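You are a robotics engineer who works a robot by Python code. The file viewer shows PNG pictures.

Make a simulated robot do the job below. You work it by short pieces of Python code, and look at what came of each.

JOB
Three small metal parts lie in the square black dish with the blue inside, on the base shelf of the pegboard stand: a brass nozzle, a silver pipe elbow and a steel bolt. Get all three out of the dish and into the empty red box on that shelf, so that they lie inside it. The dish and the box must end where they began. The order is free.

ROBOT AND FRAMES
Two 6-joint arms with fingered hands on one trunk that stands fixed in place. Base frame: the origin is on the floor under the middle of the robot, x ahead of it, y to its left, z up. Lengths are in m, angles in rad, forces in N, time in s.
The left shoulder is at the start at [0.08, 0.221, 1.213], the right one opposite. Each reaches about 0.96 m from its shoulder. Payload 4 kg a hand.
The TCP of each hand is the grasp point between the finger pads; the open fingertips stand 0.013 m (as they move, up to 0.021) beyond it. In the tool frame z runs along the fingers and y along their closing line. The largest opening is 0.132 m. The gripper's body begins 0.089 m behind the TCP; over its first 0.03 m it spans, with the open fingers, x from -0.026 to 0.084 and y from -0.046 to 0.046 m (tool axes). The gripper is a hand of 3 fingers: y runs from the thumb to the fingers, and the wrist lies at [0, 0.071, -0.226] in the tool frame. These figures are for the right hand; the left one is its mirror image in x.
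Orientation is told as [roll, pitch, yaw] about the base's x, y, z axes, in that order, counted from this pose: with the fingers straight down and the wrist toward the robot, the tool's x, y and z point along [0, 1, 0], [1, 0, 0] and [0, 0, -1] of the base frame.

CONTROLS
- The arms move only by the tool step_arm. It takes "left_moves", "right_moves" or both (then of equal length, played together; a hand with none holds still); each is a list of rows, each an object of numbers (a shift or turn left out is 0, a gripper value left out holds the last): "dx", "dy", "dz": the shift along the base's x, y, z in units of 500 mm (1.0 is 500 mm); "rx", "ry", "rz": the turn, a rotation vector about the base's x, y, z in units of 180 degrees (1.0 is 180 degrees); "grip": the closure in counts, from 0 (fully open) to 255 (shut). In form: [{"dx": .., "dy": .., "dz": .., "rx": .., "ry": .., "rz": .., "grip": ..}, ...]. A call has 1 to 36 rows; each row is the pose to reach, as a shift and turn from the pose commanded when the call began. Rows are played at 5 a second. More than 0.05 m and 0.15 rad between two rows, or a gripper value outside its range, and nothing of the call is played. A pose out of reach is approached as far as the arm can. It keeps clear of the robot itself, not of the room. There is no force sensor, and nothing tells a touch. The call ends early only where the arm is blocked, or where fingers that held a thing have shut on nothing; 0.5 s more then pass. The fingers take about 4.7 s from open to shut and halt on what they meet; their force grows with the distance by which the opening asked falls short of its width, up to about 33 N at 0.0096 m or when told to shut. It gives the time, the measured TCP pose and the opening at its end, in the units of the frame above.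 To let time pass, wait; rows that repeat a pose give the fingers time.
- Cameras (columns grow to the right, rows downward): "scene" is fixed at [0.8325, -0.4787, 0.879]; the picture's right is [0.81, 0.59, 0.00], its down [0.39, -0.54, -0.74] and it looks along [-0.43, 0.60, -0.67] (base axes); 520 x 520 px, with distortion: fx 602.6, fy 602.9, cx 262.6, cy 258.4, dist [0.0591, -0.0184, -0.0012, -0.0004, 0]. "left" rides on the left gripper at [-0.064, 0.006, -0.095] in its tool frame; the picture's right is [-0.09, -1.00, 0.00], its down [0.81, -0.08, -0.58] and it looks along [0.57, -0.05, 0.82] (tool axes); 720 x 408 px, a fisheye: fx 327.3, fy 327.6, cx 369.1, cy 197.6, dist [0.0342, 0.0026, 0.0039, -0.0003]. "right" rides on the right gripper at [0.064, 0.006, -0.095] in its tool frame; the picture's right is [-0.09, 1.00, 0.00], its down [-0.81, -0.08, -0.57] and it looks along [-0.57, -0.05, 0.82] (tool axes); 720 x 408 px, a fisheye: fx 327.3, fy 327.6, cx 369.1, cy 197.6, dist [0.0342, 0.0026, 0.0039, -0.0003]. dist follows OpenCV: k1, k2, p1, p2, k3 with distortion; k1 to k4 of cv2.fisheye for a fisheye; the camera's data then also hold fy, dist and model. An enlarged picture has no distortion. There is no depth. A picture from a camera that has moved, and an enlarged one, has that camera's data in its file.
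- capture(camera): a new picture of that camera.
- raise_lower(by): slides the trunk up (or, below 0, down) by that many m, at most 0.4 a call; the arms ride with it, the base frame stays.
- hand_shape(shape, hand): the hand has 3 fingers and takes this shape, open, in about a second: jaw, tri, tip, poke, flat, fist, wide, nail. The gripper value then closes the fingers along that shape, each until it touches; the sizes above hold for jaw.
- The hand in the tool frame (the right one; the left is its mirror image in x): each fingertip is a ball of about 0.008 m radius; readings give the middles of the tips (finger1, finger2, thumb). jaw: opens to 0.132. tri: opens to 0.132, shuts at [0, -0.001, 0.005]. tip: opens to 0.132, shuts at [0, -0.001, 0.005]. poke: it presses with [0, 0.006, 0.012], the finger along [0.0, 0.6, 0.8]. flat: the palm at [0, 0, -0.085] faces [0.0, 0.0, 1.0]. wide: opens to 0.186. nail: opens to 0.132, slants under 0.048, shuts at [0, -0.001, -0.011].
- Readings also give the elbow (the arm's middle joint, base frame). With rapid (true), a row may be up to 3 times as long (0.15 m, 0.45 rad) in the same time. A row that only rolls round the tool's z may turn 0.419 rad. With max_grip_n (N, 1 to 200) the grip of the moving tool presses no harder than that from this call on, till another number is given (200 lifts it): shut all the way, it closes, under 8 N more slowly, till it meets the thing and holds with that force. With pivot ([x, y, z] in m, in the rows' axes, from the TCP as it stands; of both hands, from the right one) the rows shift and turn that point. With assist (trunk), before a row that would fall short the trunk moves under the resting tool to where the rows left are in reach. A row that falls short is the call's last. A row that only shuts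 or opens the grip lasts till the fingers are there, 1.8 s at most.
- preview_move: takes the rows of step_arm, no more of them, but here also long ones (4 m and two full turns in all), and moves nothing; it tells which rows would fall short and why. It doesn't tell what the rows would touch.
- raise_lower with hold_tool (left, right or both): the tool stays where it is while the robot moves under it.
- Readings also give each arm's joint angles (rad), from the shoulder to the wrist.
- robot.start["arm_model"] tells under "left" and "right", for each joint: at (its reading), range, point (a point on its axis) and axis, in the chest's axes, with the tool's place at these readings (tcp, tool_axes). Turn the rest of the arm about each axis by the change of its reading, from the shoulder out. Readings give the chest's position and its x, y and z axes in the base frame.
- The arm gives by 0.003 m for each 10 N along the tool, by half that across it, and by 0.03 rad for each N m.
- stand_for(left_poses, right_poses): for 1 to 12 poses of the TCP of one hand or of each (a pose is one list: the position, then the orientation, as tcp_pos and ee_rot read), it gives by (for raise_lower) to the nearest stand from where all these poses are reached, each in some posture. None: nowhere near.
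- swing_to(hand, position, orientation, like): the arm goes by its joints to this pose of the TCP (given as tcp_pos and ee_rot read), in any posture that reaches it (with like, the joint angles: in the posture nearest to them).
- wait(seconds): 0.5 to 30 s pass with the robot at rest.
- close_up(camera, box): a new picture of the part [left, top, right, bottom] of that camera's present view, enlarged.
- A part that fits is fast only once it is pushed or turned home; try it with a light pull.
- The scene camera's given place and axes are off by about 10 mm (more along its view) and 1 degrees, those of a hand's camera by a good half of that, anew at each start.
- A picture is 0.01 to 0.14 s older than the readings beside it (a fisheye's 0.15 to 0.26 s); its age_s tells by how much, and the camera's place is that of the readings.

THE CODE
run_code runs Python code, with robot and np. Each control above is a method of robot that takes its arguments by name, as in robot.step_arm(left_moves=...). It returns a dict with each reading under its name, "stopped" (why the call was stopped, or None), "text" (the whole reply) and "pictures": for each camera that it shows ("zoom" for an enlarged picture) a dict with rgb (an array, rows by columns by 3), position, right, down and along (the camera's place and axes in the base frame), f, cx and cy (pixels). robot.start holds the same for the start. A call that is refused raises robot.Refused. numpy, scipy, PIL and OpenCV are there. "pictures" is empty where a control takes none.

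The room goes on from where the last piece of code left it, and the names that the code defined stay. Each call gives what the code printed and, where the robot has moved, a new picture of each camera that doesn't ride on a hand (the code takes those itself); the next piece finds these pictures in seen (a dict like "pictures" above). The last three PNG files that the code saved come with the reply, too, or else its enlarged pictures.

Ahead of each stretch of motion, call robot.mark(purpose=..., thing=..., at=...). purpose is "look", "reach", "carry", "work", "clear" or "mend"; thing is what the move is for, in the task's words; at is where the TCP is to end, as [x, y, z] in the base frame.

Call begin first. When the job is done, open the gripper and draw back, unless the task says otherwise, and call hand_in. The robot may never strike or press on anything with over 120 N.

Request:
begin()

```text
The code runs in /workdir/runs/start0.
clock: 0.0
left_tcp_pos: [0.3101, 0.136, 0.4446]
left_ee_rot: [0.0, 0.002, 0.0]
left_opening: 0.1318
left_shape: jaw
left_fingertips: [[-0.0128, 0.0747, 0.0046], [0.0112, 0.0741, 0.0049], [-0.0001, -0.0754, 0.004]]
left_joint angles: [-0.271, -0.073, 0.0, 1.253, 0.18, -1.855, 0.26]
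left_elbow: [0.0884, 0.2165, 0.8355]
right_tcp_pos: [0.3651, -0.198, 0.481]
right_ee_rot: [0.0, 0.002, 0.0]
right_opening: 0.1321
right_shape: jaw
right_fingertips: [[0.0117, 0.0738, 0.0048], [-0.012, 0.074, 0.0053], [-0.0002, -0.0754, 0.0041]]
right_joint angles: [-0.065, -0.002, 0.0, 1.293, 0.045, -1.988, 0.068]
right_elbow: [0.1186, -0.2179, 0.8388]
trunk travel left (down, up): [-0.466, 0.374]
chest position: [0.0018, 0.0007, 1.2126]
chest axes: [[1.0, 0.0, -0.0015], [0.0, 1.0, 0.0001], [0.0015, -0.0001, 1.0]]
at 0 s; pictures: scene
```

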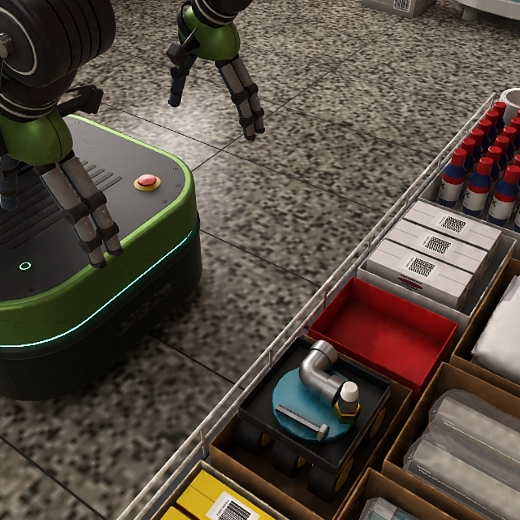

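```python
from PIL import Image
import cv2
print(robot.start.keys())
print(robot.start['arm_model'])
def save(p,name,scale=1):
    im=Image.fromarray(p['rgb'])
    if scale!=1: im=im.resize((int(im.width*scale),int(im.height*scale)),Image.LANCZOS)
    im.save(name)
r=robot.close_up(camera='scene',box=[220,310,420,510]); z0=r['pictures']['zoom']; print({k:v for k,v in z0.items() if k!='rgb'}, z0['rgb'].shape)
save(z0,'z0.png')
r=robot.capture(camera='right'); pr=r['pictures']['right']; save(pr,'r0.png'); print({k:v for k,v in pr.items() if k!='rgb'})
r=robot.capture(camera='left'); pl=r['pictures']['left']; save(pl,'l0.png'); print({k:v for k,v in pl.items() if k!='rgb'})
s0=robot.start['pictures']['scene'];print({k:v for k,v in s0.items() if k!='rgb'})
```

```text
dict_keys(['stopped', 'text', 'clock', 'left_tcp_pos', 'left_ee_rot', 'left_opening', 'left_shape', 'left_fingertips', 'left_joint angles', 'left_elbow', 'right_tcp_pos', 'right_ee_rot', 'right_opening', 'right_shape', 'right_fingertips', 'right_joint angles', 'right_elbow', 'trunk travel left (down, up)', 'chest position', 'chest axes', 'pictures', 'arm_model'])
{'left': {'at': [-0.27105, -0.07313, 0.0, 1.25262, 0.17994, -1.85459, 0.26058], 'range': [[-1.8675, 1.8675], [-1.15192, 2.16421], [0.0, 0.0], [0.03491, 2.56563], [-2.86234, 2.86234], [-2.00713, 2.00713], [-3.00197, 3.00197]], 'point': [[0.078, 0.2209, 0.1038], [0.0782, 0.2209, 0.0002], [0.0705, 0.2231, -0.112], [0.0888, 0.2181, -0.3765], [0.1725, 0.1949, -0.4532], [0.3798, 0.1373, -0.5416], [0.3349, 0.1373, -0.5953]], 'axis': [[-0.0015, 0.0001, 1.0], [-0.2677, -0.9635, -0.0003], [0.0, 0.0, 0.0], [-0.2677, -0.9635, -0.0003], [-0.8913, 0.2475, 0.38], [-0.1978, -0.9662, 0.1653], [0.6413, 0.0, 0.7673]], 'slides': [False, False, False, False, False, False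, False], 'tcp': [0.3095, 0.1373, -0.7673], 'tool_axes': [[0.0002, 1.0, -0.0001], [1.0, -0.0002, 0.002], [0.002, -0.0001, -1.0]]}, 'right': {'at': [-0.06388, -0.00209, 0.0, 1.29416, 0.04485, -1.98828, 0.0672], 'range': [[-1.8675, 1.8675], [-1.15192, 2.16421], [0.0, 0.0], [0.03491, 2.56563], [-2.86234, 2.86234], [-2.00713, 2.00713], [-3.00197, 3.00197]], 'point': [[0.078, -0.2207, 0.1039], [0.0782, -0.2207, 0.0003], [0.0781, -0.2207, -0.1122], [0.1159, -0.2184, -0.3747], [0.2105, -0.2123, -0.4412], [0.4338, -0.1981, -0.5049], [0.3889, -0.1981, -0.5586]], 'axis': [[0.0015, -0.0001, -1.0], [0.0639, -0.998, 0.0002], [0.0, 0.0, 0.0], [0.0639, -0.998, 0.0002], [0.9598, 0.0614, -0.2737], [0.0515, -0.9977, -0.043], [-0.6413, 0.0, -0.7673]], 'slides': [False, False, False, False, False, False, False], 'tcp': [0.3635, -0.1981, -0.7306], 'tool_axes': [[0.0, 1.0, -0.0001], [1.0, 0.0, 0.0019], [0.0019, -0.0001, -1.0]]}}
{'position': array([ 0.8325, -0.4787,  0.879 ]), 'right': array([0.8102, 0.5861, 0.    ]), 'down': array([ 0.3934, -0.5438, -0.7413]), 'along': array([-0.4345,  0.6006, -0.6712]), 'f': 1571.5, 'cx': 111.0, 'cy': -132.3, 'age_s': 0.022} (520, 520, 3)
{'position': array([ 0.3708, -0.1353,  0.5773]), 'right': array([ 9.957e-01, -9.310e-02, -9.000e-04]), 'down': array([-0.0759, -0.8154,  0.5739]), 'along': array([-0.0542, -0.5714, -0.8189]), 'f': 327.3, 'cx': 369.1, 'cy': 197.6, 'fy': 327.6, 'dist': array([ 0.0342,  0.0026,  0.0039, -0.0003]), 'model': 'fisheye', 'age_s': 0.221}
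{'position': array([0.3168, 0.073 , 0.5395]), 'right': array([-0.9956, -0.0931,  0.001 ]), 'down': array([-0.0756,  0.8148,  0.5748]), 'along': array([-0.0543,  0.5722, -0.8184]), 'f': 327.3, 'cx': 369.1, 'cy': 197.6, 'fy': 327.6, 'dist': array([ 0.0342,  0.0026,  0.0039, -0.0003]), 'model': 'fisheye', 'age_s': 0.242}
{'position': array([ 0.8325, -0.4787,  0.879 ]), 'right': array([0.8102, 0.5861, 0.    ]), 'down': array([ 0.3934, -0.5438, -0.7413]), 'along': array([-0.4345,  0.6006, -0.6712]), 'f': 602.6, 'cx': 262.6, 'cy': 258.4, 'fy': 602.9, 'dist': array([ 0.0591, -0.0184, -0.0012, -0.0004,  0.    ]), 'model': 'radial', 'age_s': 0.022}
at 0 s; pictures: z0.png, r0.png, l0.png
```

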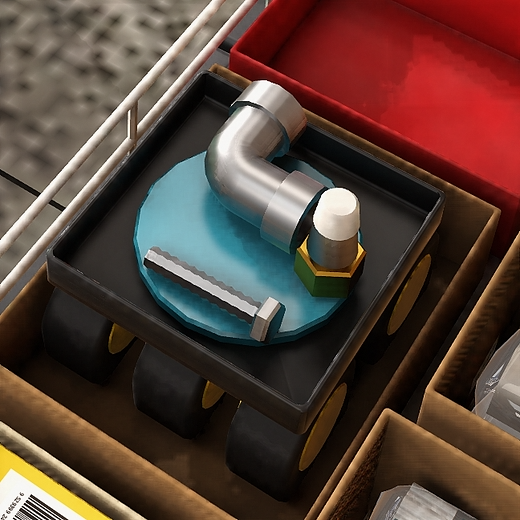

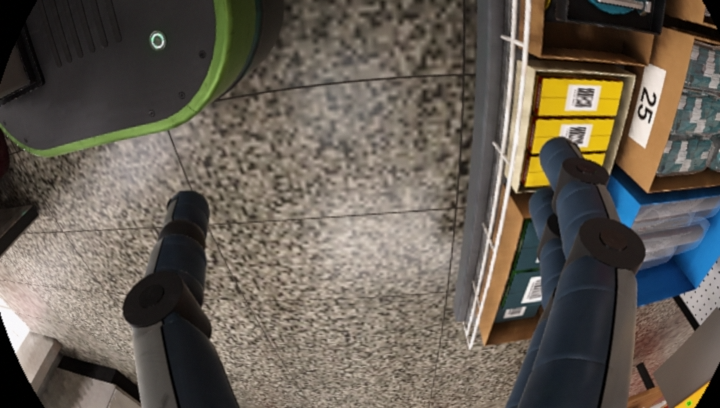

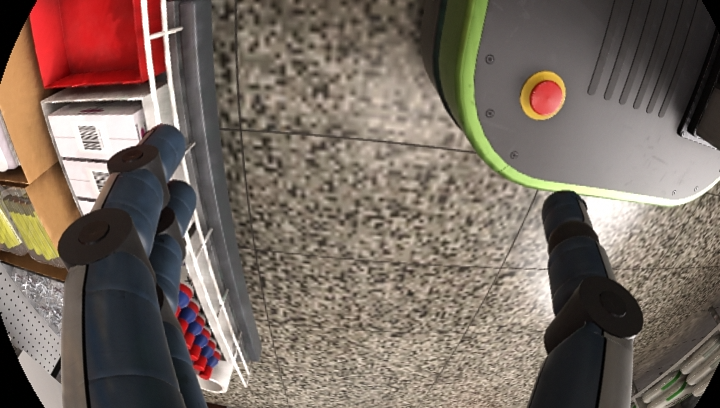

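```python
def ray(p,u,v):
    m=p.get('model')
    fx=p['f']; fy=p.get('fy',fx)
    K=np.array([[fx,0,p['cx']],[0,fy,p['cy']],[0,0,1.]])
    pt=np.array([[[u,v]]],float)
    if m=='fisheye': x,y=cv2.fisheye.undistortPoints(pt,K,np.array(p['dist']))[0,0]
    elif m=='radial': x,y=cv2.undistortPoints(pt,K,np.array(p['dist']))[0,0]
    else: x,y=(u-p['cx'])/fx,(v-p['cy'])/fy
    d=x*np.array(p['right'])+y*np.array(p['down'])+np.array(p['along'])
    return np.array(p['position'],float),d/np.linalg.norm(d)
def proj(p,P):
    P=np.atleast_2d(np.array(P,float))-p['position']
    c=np.stack([P@p['right'],P@p['down'],P@p['along']],1)
    m=p.get('model'); fx=p['f']; fy=p.get('fy',fx)
    K=np.array([[fx,0,p['cx']],[0,fy,p['cy']],[0,0,1.]])
    if m=='fisheye': return cv2.fisheye.projectPoints(c[None],np.zeros(3),np.zeros(3),K,np.array(p['dist']))[0][0]
    d=np.array(p['dist']) if m=='radial' else np.zeros(5)
    return cv2.projectPoints(c,np.zeros(3),np.zeros(3),K,d)[0][:,0]
def tri(*obs):
    A=np.zeros((3,3));b=np.zeros(3);rs=[]
    for p,u,v in obs:
        o,d=ray(p,u,v);M=np.eye(3)-np.outer(d,d);A+=M;b+=M@o;rs.append((o,M))
    X=np.linalg.solve(A,b)
    return X,[round(float(np.linalg.norm(M@(X-o))),4) for o,M in rs]
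def atz(p,u,v,z):
    o,d=ray(p,u,v); return o+d*(z-o[2])/d[2]
np.set_printoptions(precision=4,suppress=True)
zr=robot.close_up(camera='right',box=[500,0,720,220])['pictures']['zoom'];save(zr,'zr.png',1.5)
zl=robot.close_up(camera='left',box=[0,0,220,220])['pictures']['zoom'];save(zl,'zl.png',1.5)
s0=robot.capture(camera='scene')['pictures']['scene'];save(s0,'s0.png',2)
print(zr['rgb'].shape,{k:v for k,v in zr.items() if k!='rgb'})
```

```text
(720, 720, 3) {'position': array([ 0.3708, -0.1353,  0.5773]), 'right': array([ 0.9957, -0.0931, -0.0009]), 'down': array([-0.0759, -0.8154,  0.5739]), 'along': array([-0.0542, -0.5714, -0.8189]), 'f': 320.0, 'cx': 33.8, 'cy': 686.0, 'age_s': 0.221}
at 0 s; pictures: zr.png, zl.png, s0.png
```

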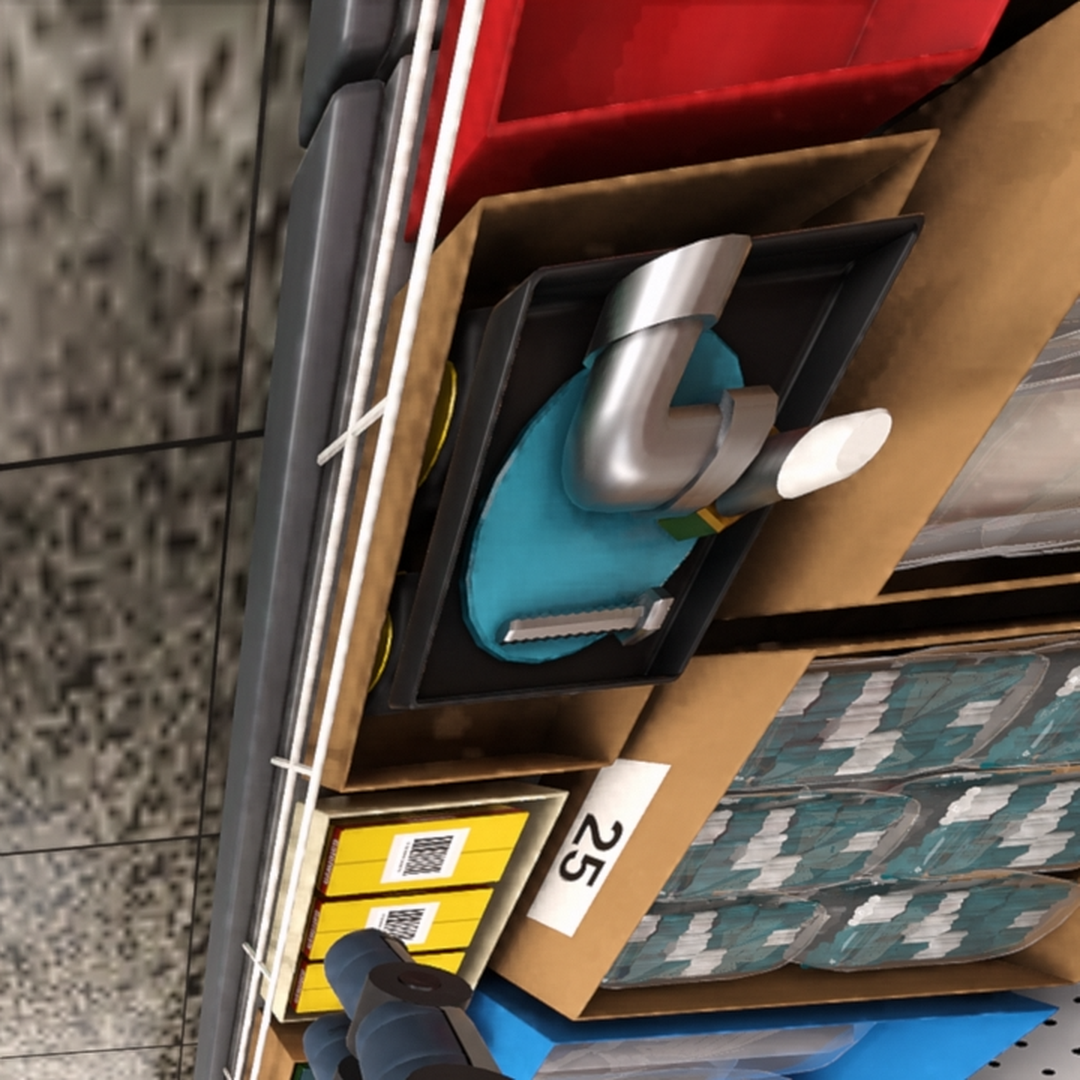

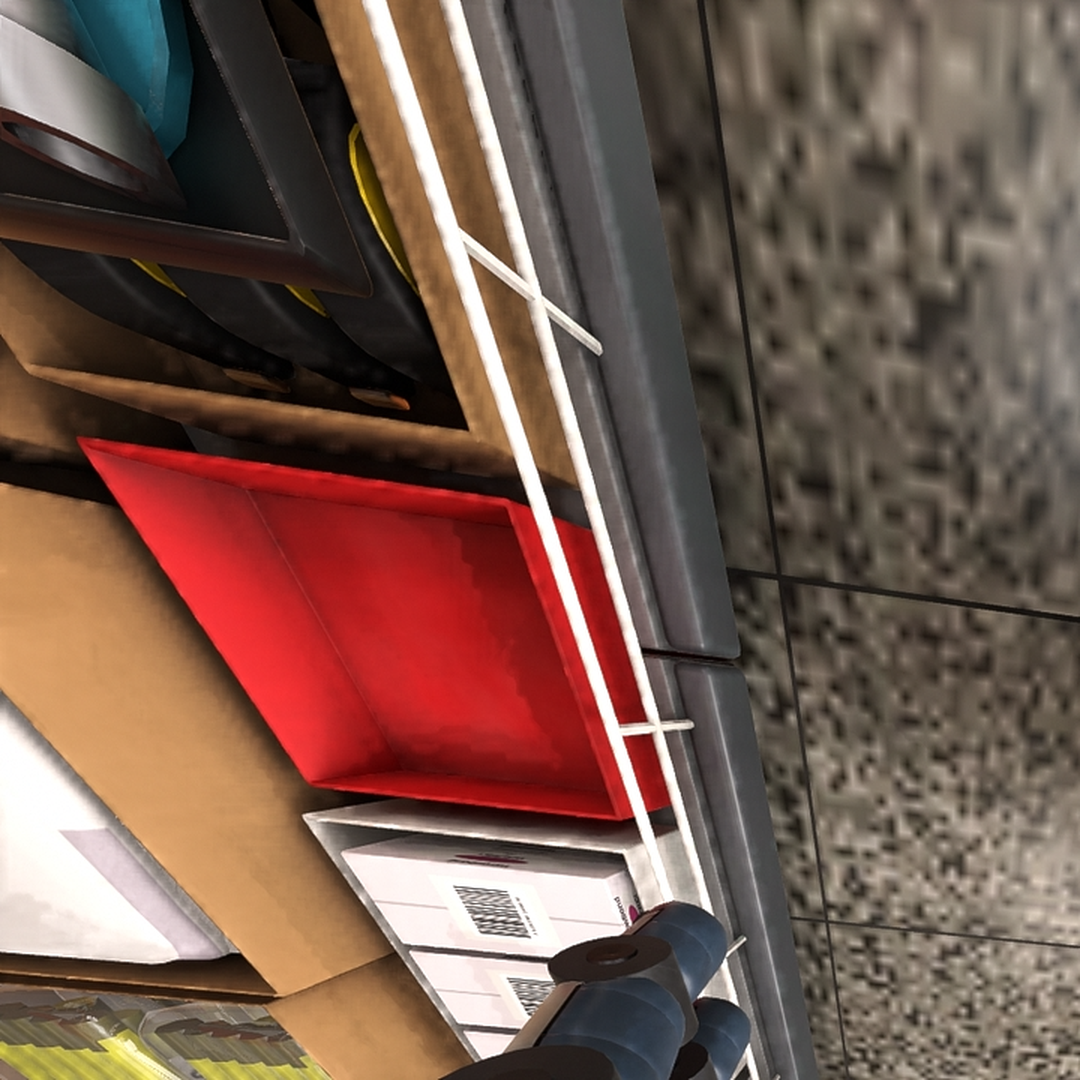

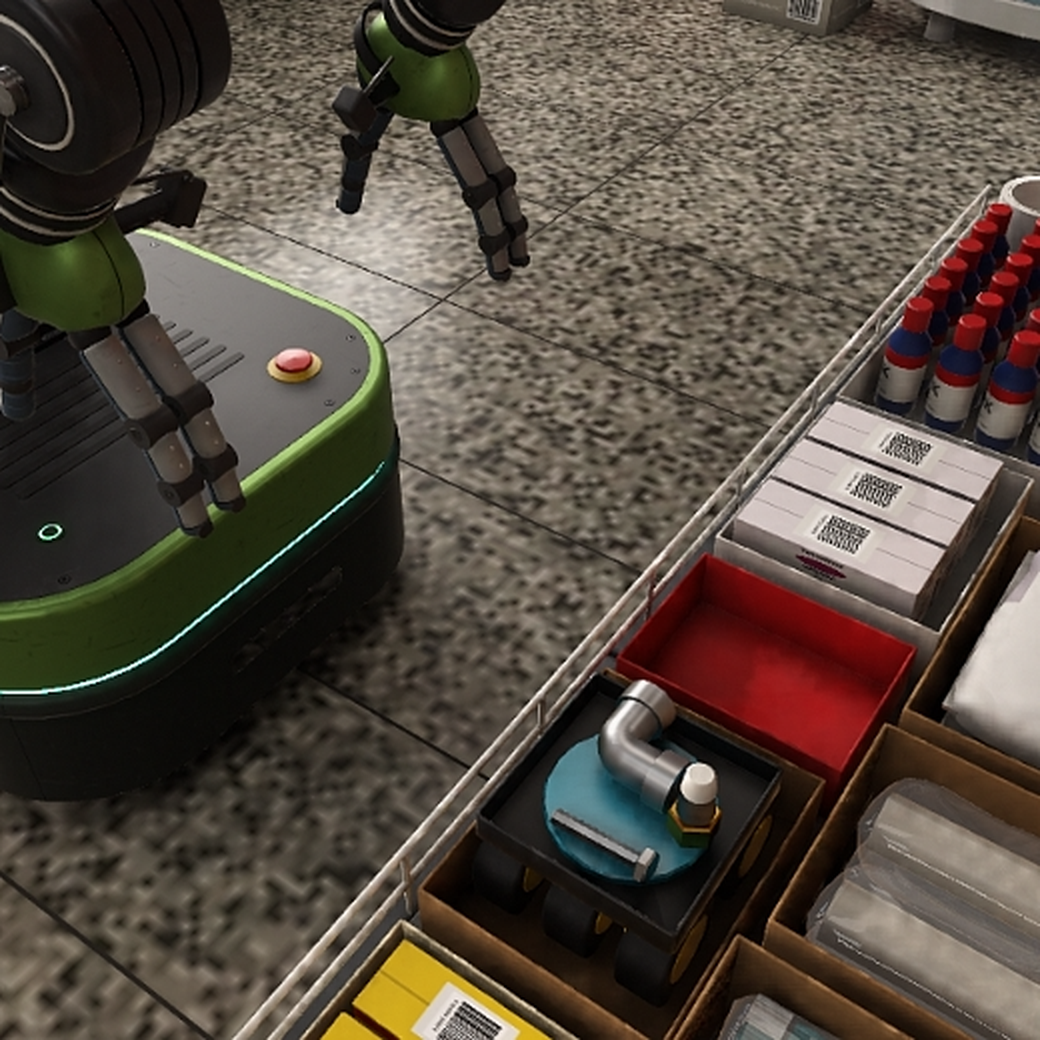

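```python
def R(u,v): return (zr,u/1.5,v/1.5)
def L(u,v): return (zl,u/1.5,v/1.5)
def S(u,v): return (s0,u/2,v/2)
def Z(u,v): return (z0,u,v)
for n,o in dict(A=[Z(48,251),R(413,706)],B=[Z(203,70),R(535,270),L(297,247)],Brl=[R(535,270),L(297,247)],C=[Z(444,191),R(922,215)],D=[Z(303,413),R(681,677)],
  r1=[S(617,657),L(509,500),R(490,127)],r1rl=[L(509,500),R(490,127)],r2=[S(706,553),L(619,820)],r3=[S(916,648),L(309,783)],r4=[S(838,785),L(78,437),R(978,52)],
  rfloor=[S(700,603),L(590,790)],rf3=[S(888,690),L(397,768)],
  noz=[Z(337,201),R(862,440)],bolt_tip=[Z(148,259),R(505,632)],bolt_head=[Z(268,318),R(650,615)],
  fing=[S(228,497),R(365,965)]).items():
    print(n,*tri(*o))
print(proj(s0,[[.3651+.074,-.198+.012,.476],[.3651+.074,-.198-.012,.476],[.3651-.075,-.198,.477],[.3101+.0747,.136-.0128,.44],[.3101+.0741,.136+.0112,.44],[.3101-.0754,.136,.4406]])*2)
z1=robot.close_up(camera='scene',box=[265,335,375,445])['pictures']['zoom'];save(z1,'z1.png',2)
z2=robot.close_up(camera='scene',box=[295,255,475,435])['pictures']['zoom'];save(z2,'z2.png',2)
zr2=robot.close_up(camera='right',box=[570,0,660,30])['pictures']['zoom'];save(zr2,'zr2.png',1.5)
```

```text
A [ 0.5649 -0.1589  0.2651] [0.0005, 0.0005]
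B [ 0.5637 -0.0236  0.2649] [0.0024, 0.0012, 0.0013]
Brl [ 0.5641 -0.0226  0.2655] [0.0001, 0.0001]
C [ 0.6972 -0.0235  0.2665] [0.0005, 0.0005]
D [ 0.7007 -0.1591  0.2647] [0.0003, 0.0003]
r1 [0.5527 0.024  0.2289] [0.0029, 0.0014, 0.0017]
r1rl [0.554  0.0253 0.2285] [0.0005, 0.0005]
r2 [0.5517 0.1558 0.2306] [0.0048, 0.0048]
r3 [0.7207 0.1529 0.233 ] [0.0026, 0.0026]
r4 [0.7255 0.0212 0.2267] [0.0056, 0.0024, 0.0033]
rfloor [0.5692 0.1358 0.2114] [0.0151, 0.0151]
rf3 [0.7134 0.1478 0.1889] [0.0052, 0.0052]
noz [ 0.6717 -0.0879  0.3108] [0.0001, 0.0001]
bolt_tip [ 0.6032 -0.1321  0.2605] [0.0005, 0.0005]
bolt_head [ 0.6659 -0.1313  0.2683] [0.0004, 0.0004]
fing [ 0.4403 -0.1942  0.4755] [0.0007, 0.0007]
[[236.7527 486.9355]
 [201.3762 512.3997]
 [ 28.4315 393.5976]
 [511.0347 263.6446]
 [530.2453 249.278 ]
 [362.2563 195.5177]]
at 0 s; pictures: z1.png, z2.png, zr2.png
```

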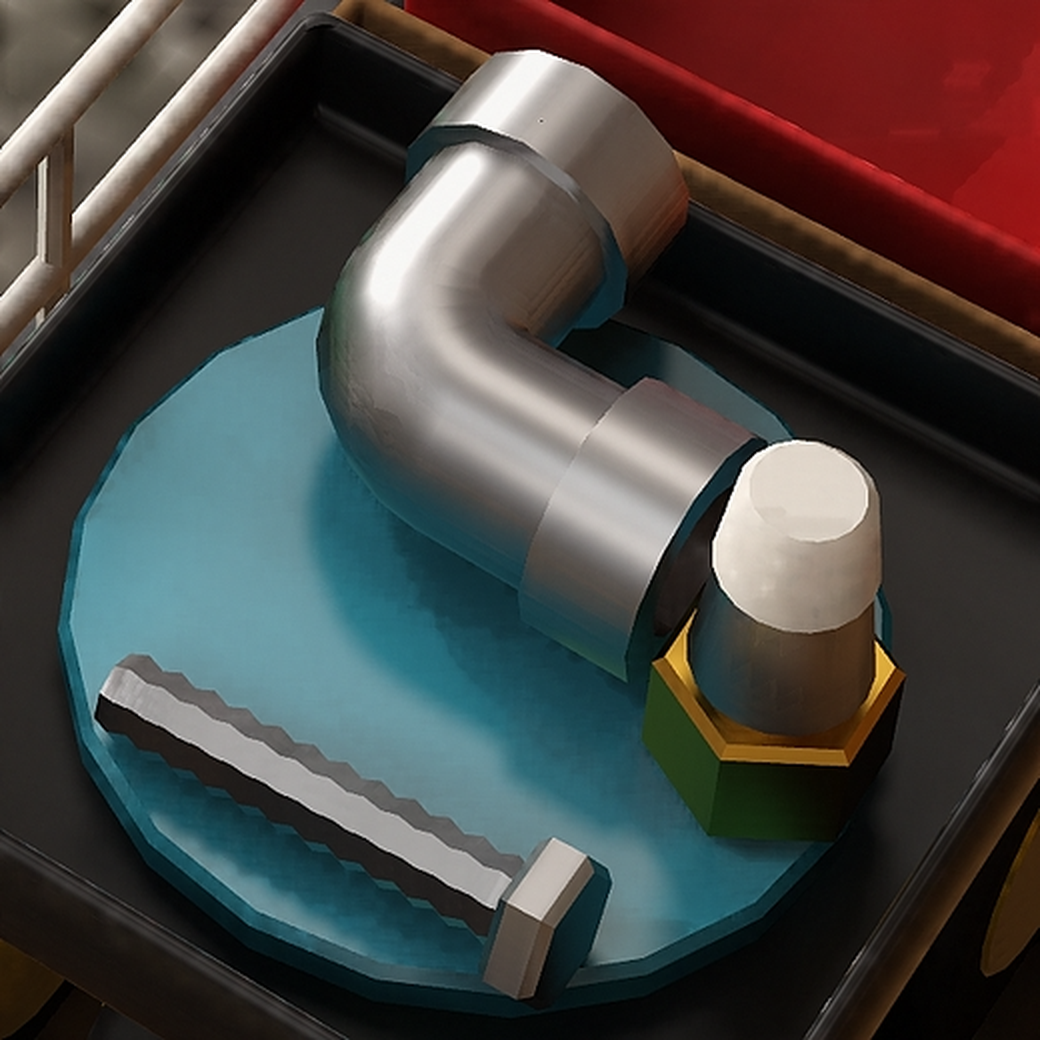

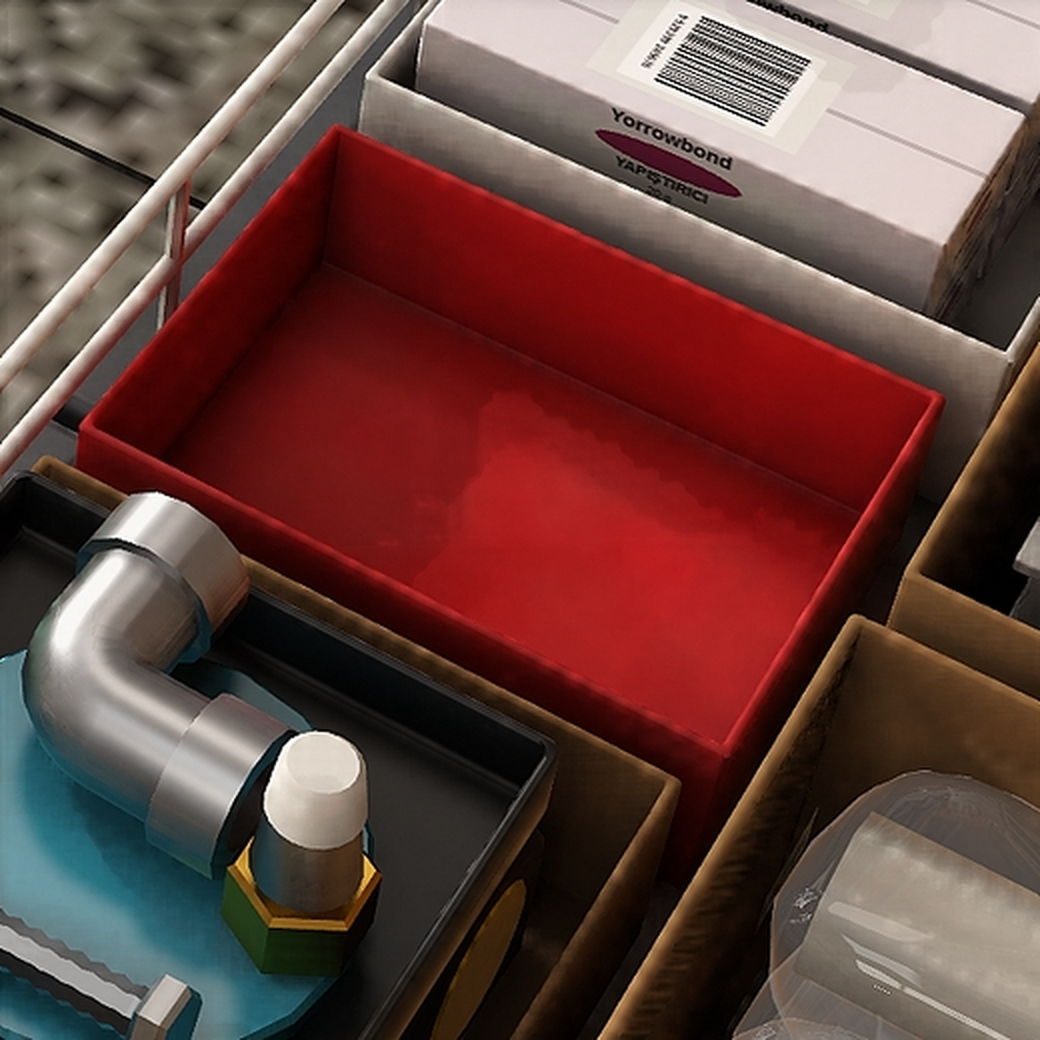

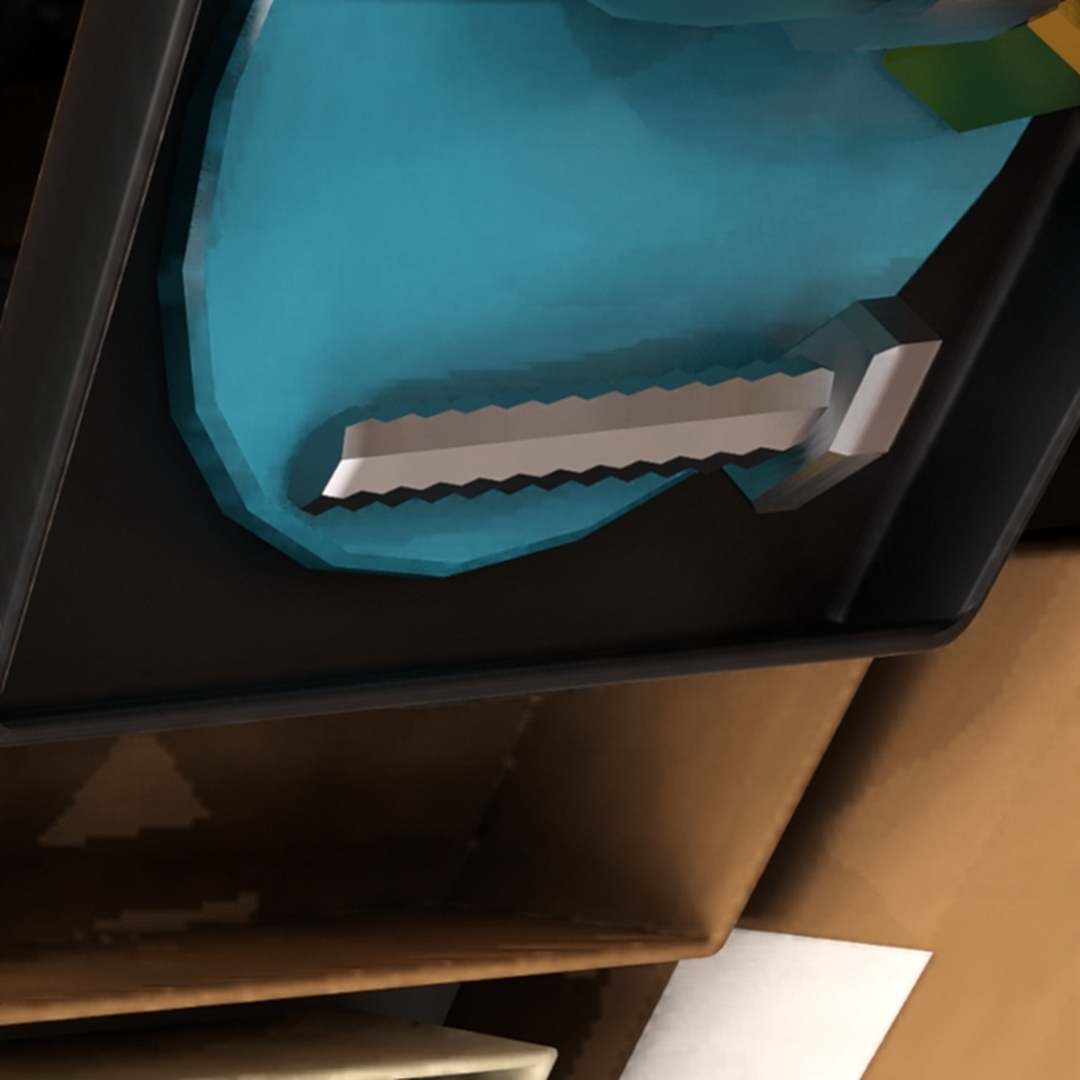

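```python
a=robot.close_up(camera='right',box=[400,0,720,408])['pictures']['zoom'];save(a,'a.png',1.3);print(a['f'],a['cx'],a['cy'],a['rgb'].shape)
b=robot.close_up(camera='left',box=[0,0,320,408])['pictures']['zoom'];save(b,'b.png',1.3);print(b['f'],b['cx'],b['cy'],b['rgb'].shape)
c=robot.close_up(camera='right',box=[600,0,720,120])['pictures']['zoom'];save(c,'c.png',1.3);print(c['f'],c['cx'],c['cy'],c['rgb'].shape)
```

```text
167.9 359.9 359.9 (720, 720, 3)
167.9 359.9 359.9 (720, 720, 3)
387.2 -110.3 830.1 (720, 720, 3)
at 0 s; pictures: a.png, b.png, c.png
```

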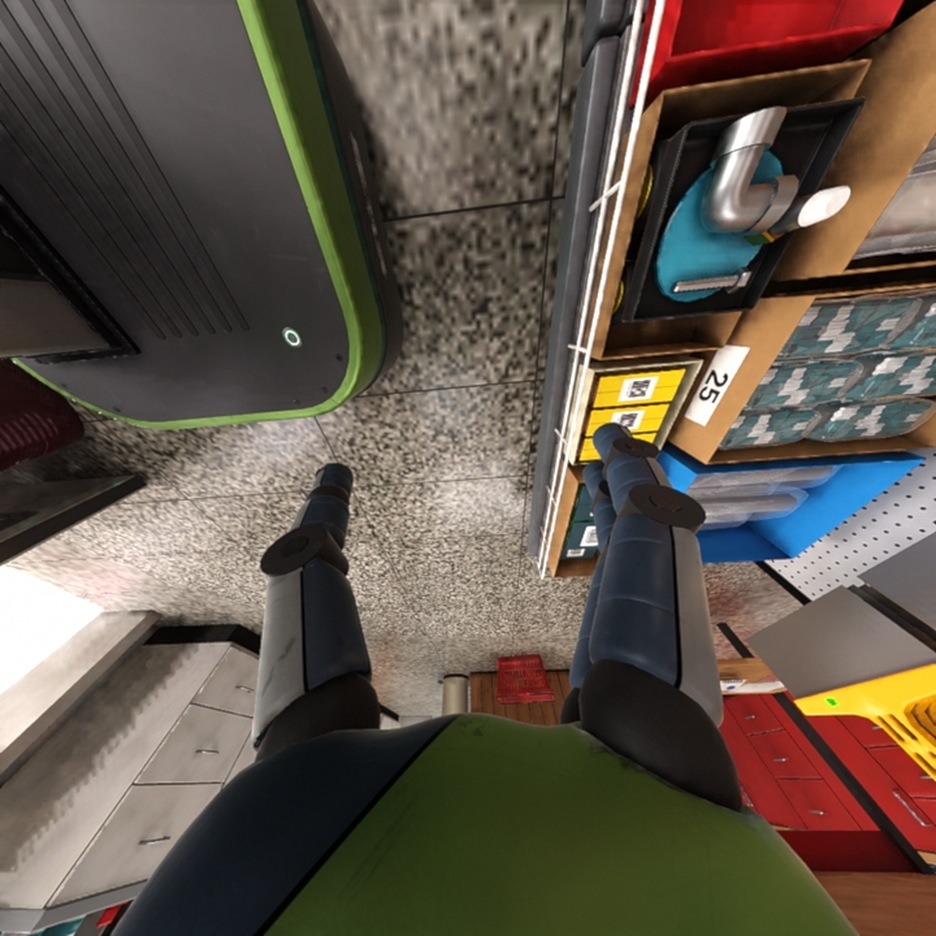

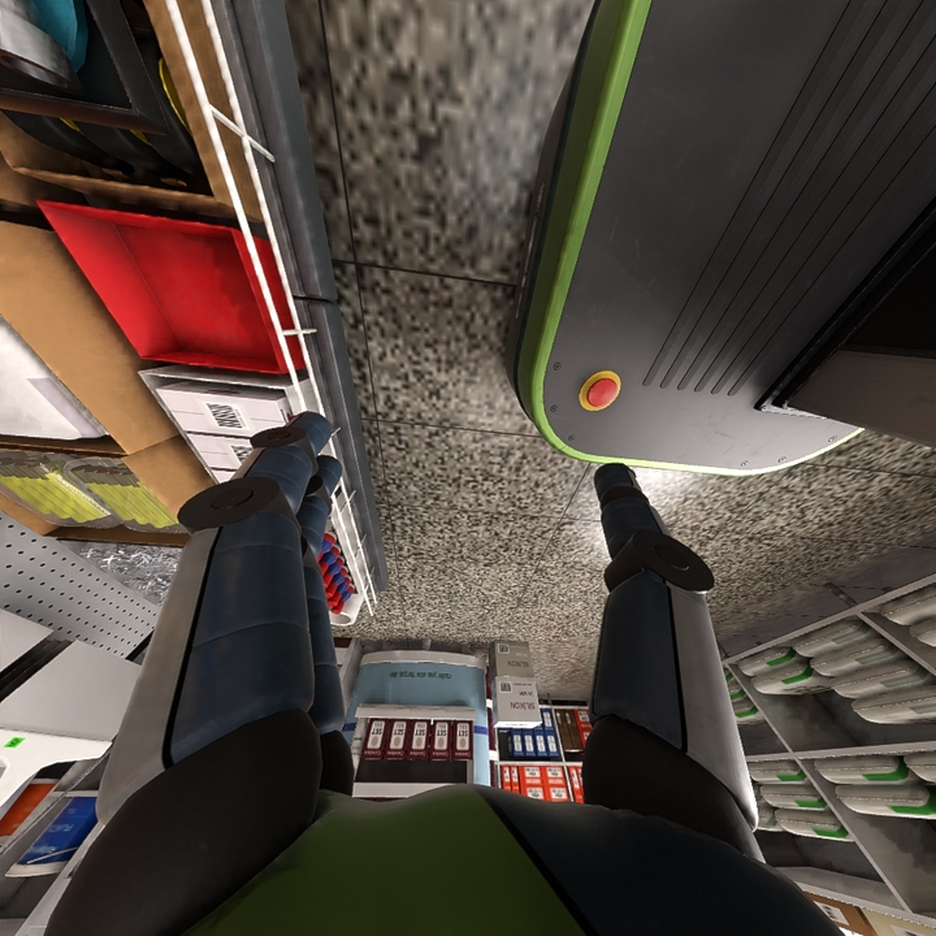

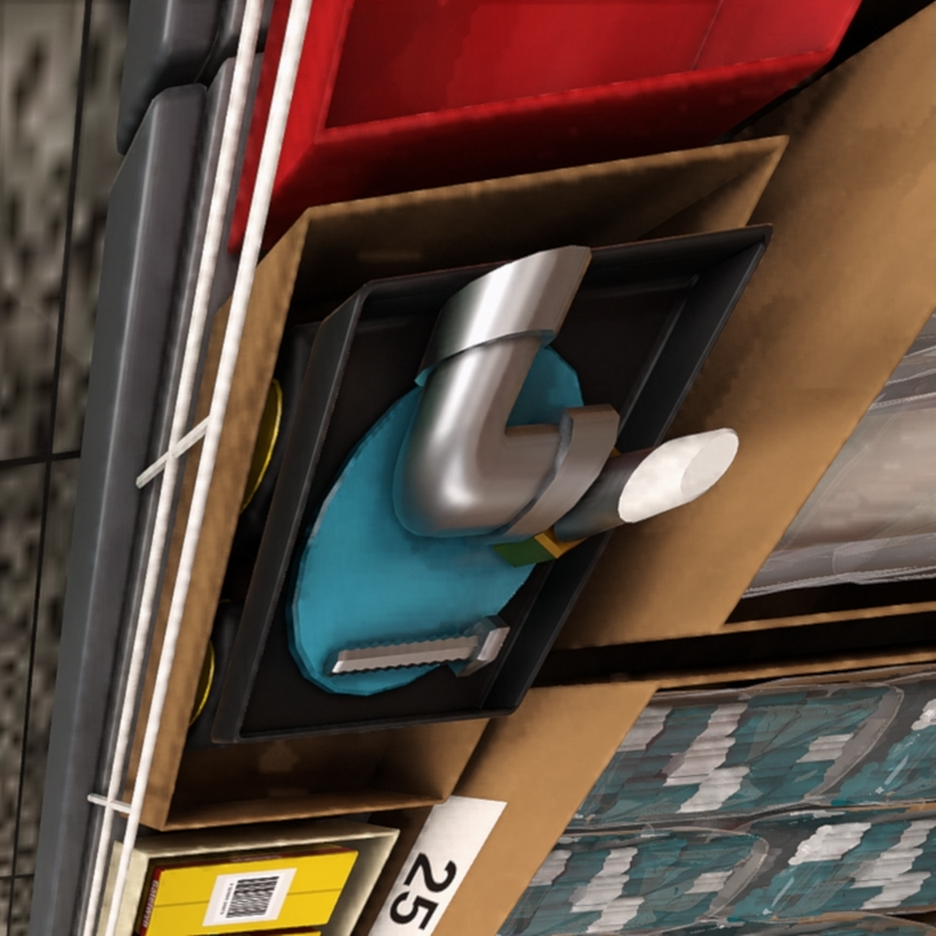

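```python
for n,(p,u,v) in dict(shelf_end=(a,545,577),pegcorner=(a,762,562),peg2=(a,805,600),card1=(a,750,645),card2=(a,838,588),card3=(a,865,575),yel=(a,795,697),hook=(a,718,625),
   lshelf_end=(b,372,612),lpeg=(b,160,605),lcard=(b,140,665),lcard2=(b,72,642),lcard3=(b,52,630),lwhite=(b,108,742)).items():
    o,d=ray(p,u/1.3,v/1.3); print(n,d,'z=.22',atz(p,u/1.3,v/1.3,.22),'x=.8',o+d*(.8-o[0])/d[0],'x=1',o+d*(1-o[0])/d[0])
a2=robot.close_up(camera='right',box=[620,270,720,408])['pictures']['zoom'];save(a2,'a2.png',1.3)
b2=robot.close_up(camera='left',box=[0,250,110,408])['pictures']['zoom'];save(b2,'b2.png',1.3)
for n,o in dict(cartonA=[S(738,938),R(815,650)],cartonB=[S(770,925),R(877,597)]).items(): print(n,*tri(*o))
```

```text
shelf_end [ 0.2215 -0.8631 -0.454 ] z=.22 [ 0.5451 -0.8146  0.22  ] x=.8 [ 0.8    -1.8078 -0.3024] x=1 [ 1.     -2.5871 -0.7123]
pegcorner [ 0.7243 -0.6052 -0.3305] z=.22 [ 1.1538 -0.7895  0.22  ] x=.8 [ 0.8    -0.4939  0.3814] x=1 [ 1.     -0.661   0.2902]
peg2 [ 0.7423 -0.6241 -0.2441] z=.22 [ 1.4572 -1.0487  0.22  ] x=.8 [ 0.8    -0.4961  0.4361] x=1 [ 1.     -0.6643  0.3704]
card1 [ 0.6419 -0.7418 -0.1942] z=.22 [ 1.5518 -1.5001  0.22  ] x=.8 [ 0.8    -0.6313  0.4475] x=1 [ 1.     -0.8624  0.3869]
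card2 [ 0.7791 -0.5763 -0.2468] z=.22 [ 1.4985 -0.9695  0.22  ] x=.8 [ 0.8    -0.4528  0.4413] x=1 [ 1.     -0.6008  0.3779]
card3 [ 0.8063 -0.5348 -0.2526] z=.22 [ 1.5114 -0.8919  0.22  ] x=.8 [ 0.8    -0.42    0.4428] x=1 [ 1.     -0.5527  0.3802]
yel [ 0.6515 -0.7515 -0.1044] z=.22 [ 2.5993 -2.7059  0.22  ] x=.8 [ 0.8    -0.6304  0.5085] x=1 [ 1.     -0.8611  0.4764]
hook [ 0.6134 -0.7518 -0.2418] z=.22 [ 1.2774 -1.2465  0.22  ] x=.8 [ 0.8    -0.6613  0.4082] x=1 [ 1.     -0.9065  0.3293]
lshelf_end [ 0.261   0.9019 -0.3442] z=.22 [0.5591 0.9102 0.22  ] x=.8 [ 0.8     1.743  -0.0978] x=1 [ 1.      2.4342 -0.3616]
lpeg [ 0.708   0.6607 -0.2493] z=.22 [1.2241 0.9196 0.22  ] x=.8 [0.8    0.5239 0.3693] x=1 [1.     0.7105 0.2989]
lcard [ 0.6804  0.7175 -0.1491] z=.22 [1.7752 1.6111 0.22  ] x=.8 [0.8    0.5826 0.4336] x=1 [1.     0.7935 0.3898]
lcard2 [ 0.762   0.6268 -0.163 ] z=.22 [1.8108 1.3019 0.22  ] x=.8 [0.8    0.4705 0.4362] x=1 [1.     0.635  0.3934]
lcard3 [ 0.7848  0.5952 -0.1728] z=.22 [1.7679 1.1735 0.22  ] x=.8 [0.8    0.4394 0.4331] x=1 [1.     0.5911 0.3891]
lwhite [ 0.6485  0.7601 -0.0426] z=.22 [5.1746 5.7667 0.22  ] x=.8 [0.8    0.6393 0.5077] x=1 [1.     0.8738 0.4946]
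cartonA [ 0.733  -0.1519  0.288 ] [0.0008, 0.0008]
cartonB [ 0.7435 -0.1349  0.2889] [0.0001, 0.0001]
at 0 s; pictures: a2.png, b2.png
```

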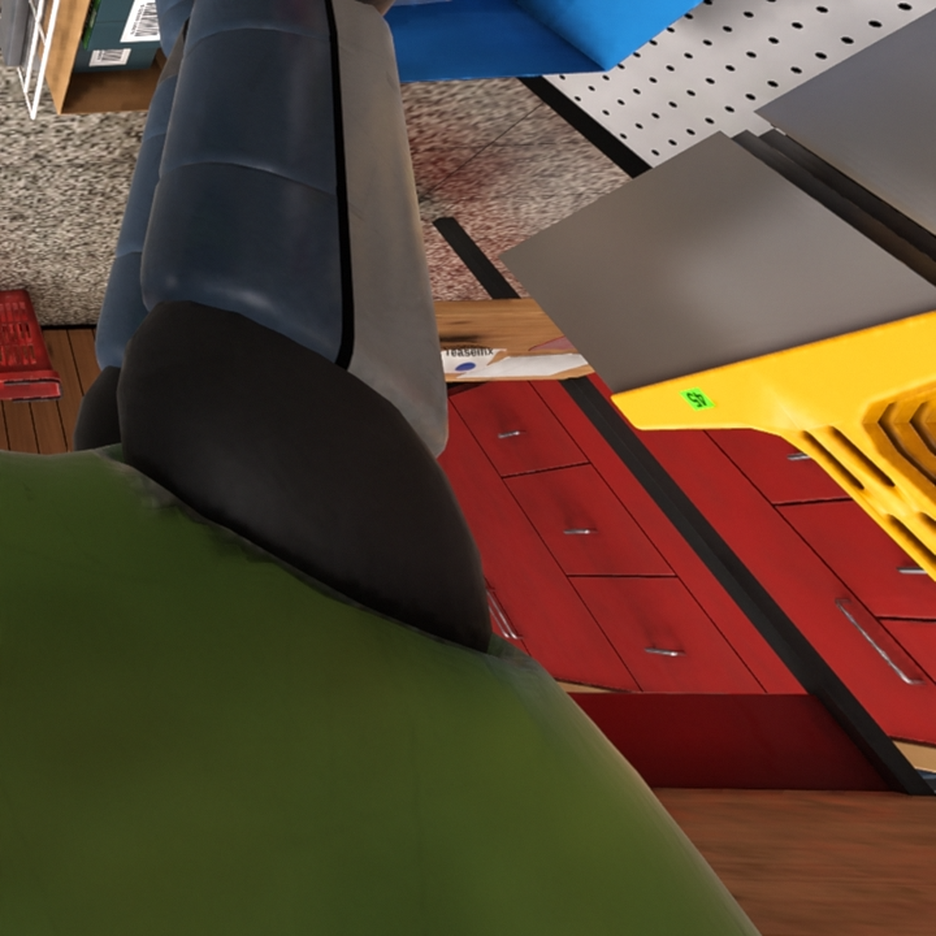

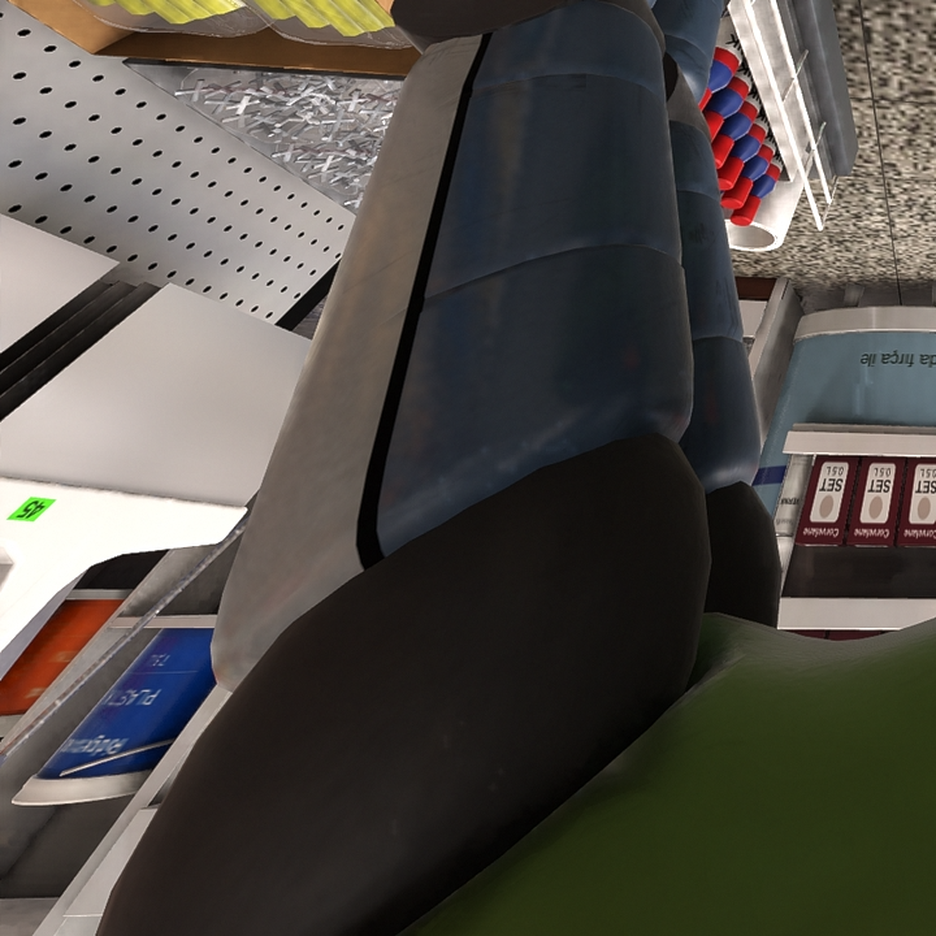

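```python
from scipy.spatial.transform import Rotation as Rot
from scipy.optimize import least_squares
AM=robot.start['arm_model']
R0=np.array([[0,1,0],[1,0,0],[0,0,-1.]]).T
def Rof(rpy): return Rot.from_euler('xyz',rpy).as_matrix()@R0
def rpyof(Rm): return Rot.from_matrix(Rm@R0.T).as_euler('xyz')
def fk(h,q,cz=1.2126,pts=False):
    m=AM[h];Rm=np.eye(3);t=np.zeros(3);P=[]
    for i in range(7):
        ax=np.array(m['axis'][i]);p=np.array(m['point'][i])
        P.append(Rm@p+t)
        if np.linalg.norm(ax)<.5: continue
        Ri=Rot.from_rotvec(ax/np.linalg.norm(ax)*(q[i]-m['at'][i])).as_matrix()
        t=Rm@(p-Ri@p)+t;Rm=Rm@Ri
    c=np.array([.0018,.0007,cz])
    out=(Rm@np.array(m['tcp'])+t+c,Rm@np.array(m['tool_axes']).T)
    return out+(np.array(P)+c,) if pts else out
idx=[0,1,3,4,5,6]
def ik(h,p,Rm,cz,q0=None):
    m=AM[h];q0=np.array(m['at'] if q0 is None else q0,float);rg=np.array(m['range'])[idx]
    def f(x):
        q=np.zeros(7);q[idx]=x;pp,RR=fk(h,q,cz)
        return np.r_[pp-p,.2*Rot.from_matrix(RR@Rm.T).as_rotvec()]
    s=least_squares(f,np.clip(q0[idx],rg[:,0]+1e-4,rg[:,1]-1e-4),bounds=(rg[:,0],rg[:,1]))
    q=np.zeros(7);q[idx]=s.x;return q,float(np.linalg.norm(s.fun))
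h=np.pi/2
for hand,yaw in (('right',-h),('right',h),('left',h),('left',-h)):
    poses=[[.64,-.132,.262,0,0,yaw],[.672,-.088,.289,0,0,yaw],[.62,-.075,.275,0,0,yaw],[.60,.07,.2,0,0,yaw],[.65,.09,.205,0,0,yaw]]
    try: print(hand,yaw,robot.stand_for(**{hand+'_poses':poses})['text'])
    except Exception as e: print(e)
    for p in poses: print('   ',*ik(hand,np.array(p[:3]),Rof(p[3:]),.8126))
```

```text
right -1.5707963267948966 by: None
    [-0.0309  0.5095  0.      1.1217  0.698  -1.5982  1.6343] 3.48387559916399e-11
    [-0.1033  0.628   0.      1.0011  0.6939 -1.5502  1.6883] 1.653851424995367e-09
    [-0.1369  0.4601  0.      1.2391  0.6905 -1.5828  1.7588] 4.9222697193481415e-11
    [-0.3995  0.5619  0.      0.8522  0.6901 -1.1965  1.7817] 7.656682237986229e-11
    [-0.399   0.9119  0.      0.2119  0.7971 -0.9687  1.5528] 0.004245276880365622
right 1.5707963267948966 by: None
    [-0.2765  0.5869  0.      0.9927 -0.6799 -1.7552 -1.3633] 1.7693759894806328e-11
    [-0.3302  0.7579  0.      0.769  -0.6653 -1.7474 -1.2872] 1.6887850882534213e-12
    [-0.3804  0.5811  0.      1.0406 -0.6699 -1.8529 -1.3069] 3.245227067261815e-11
    [-0.6051  0.9133  0.      0.2116 -0.5551 -1.5213 -0.8222] 0.014166274682383727
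    [-0.5835  0.9413  0.      0.2116 -0.5637 -1.4352 -0.8226] 0.04337395424380827
left 1.5707963267948966 by: None
    [-0.4681  0.7995  0.      0.6114  0.6797 -1.1514  1.8364] 3.71277020928101e-10
    [-0.3838  0.8273  0.      0.6394  0.6802 -1.2473  1.8044] 3.726703312718719e-11
    [-0.3965  0.5949  0.      1.0171  0.6529 -1.3538  1.9079] 3.4734268744758505e-12
    [-0.1544  0.4182  0.      1.0855  0.6976 -1.4214  1.6472] 6.48287508307673e-11
    [-0.1065  0.5949  0.      0.8102  0.7094 -1.377   1.5456] 8.53001801214644e-09
left -1.5707963267948966 by: None
    [-0.6456  1.0232  0.      0.2113 -0.537  -1.5593 -0.8247] 0.035339528846631454
    [-0.5688  1.0588  0.      0.2113 -0.5705 -1.5748 -0.9108] 0.028559859183483475
    [-0.5976  1.0221  0.      0.2115 -0.5618 -1.6531 -0.8985] 0.0018748479694402583
    [-0.4045  0.567   0.      0.8434 -0.638  -1.6997 -1.1563] 1.8631574729128e-08
    [-0.3415  0.7864  0.      0.4598 -0.6509 -1.5316 -1.1067] 3.738742306013512e-09
at 0 s; pictures: scene
```

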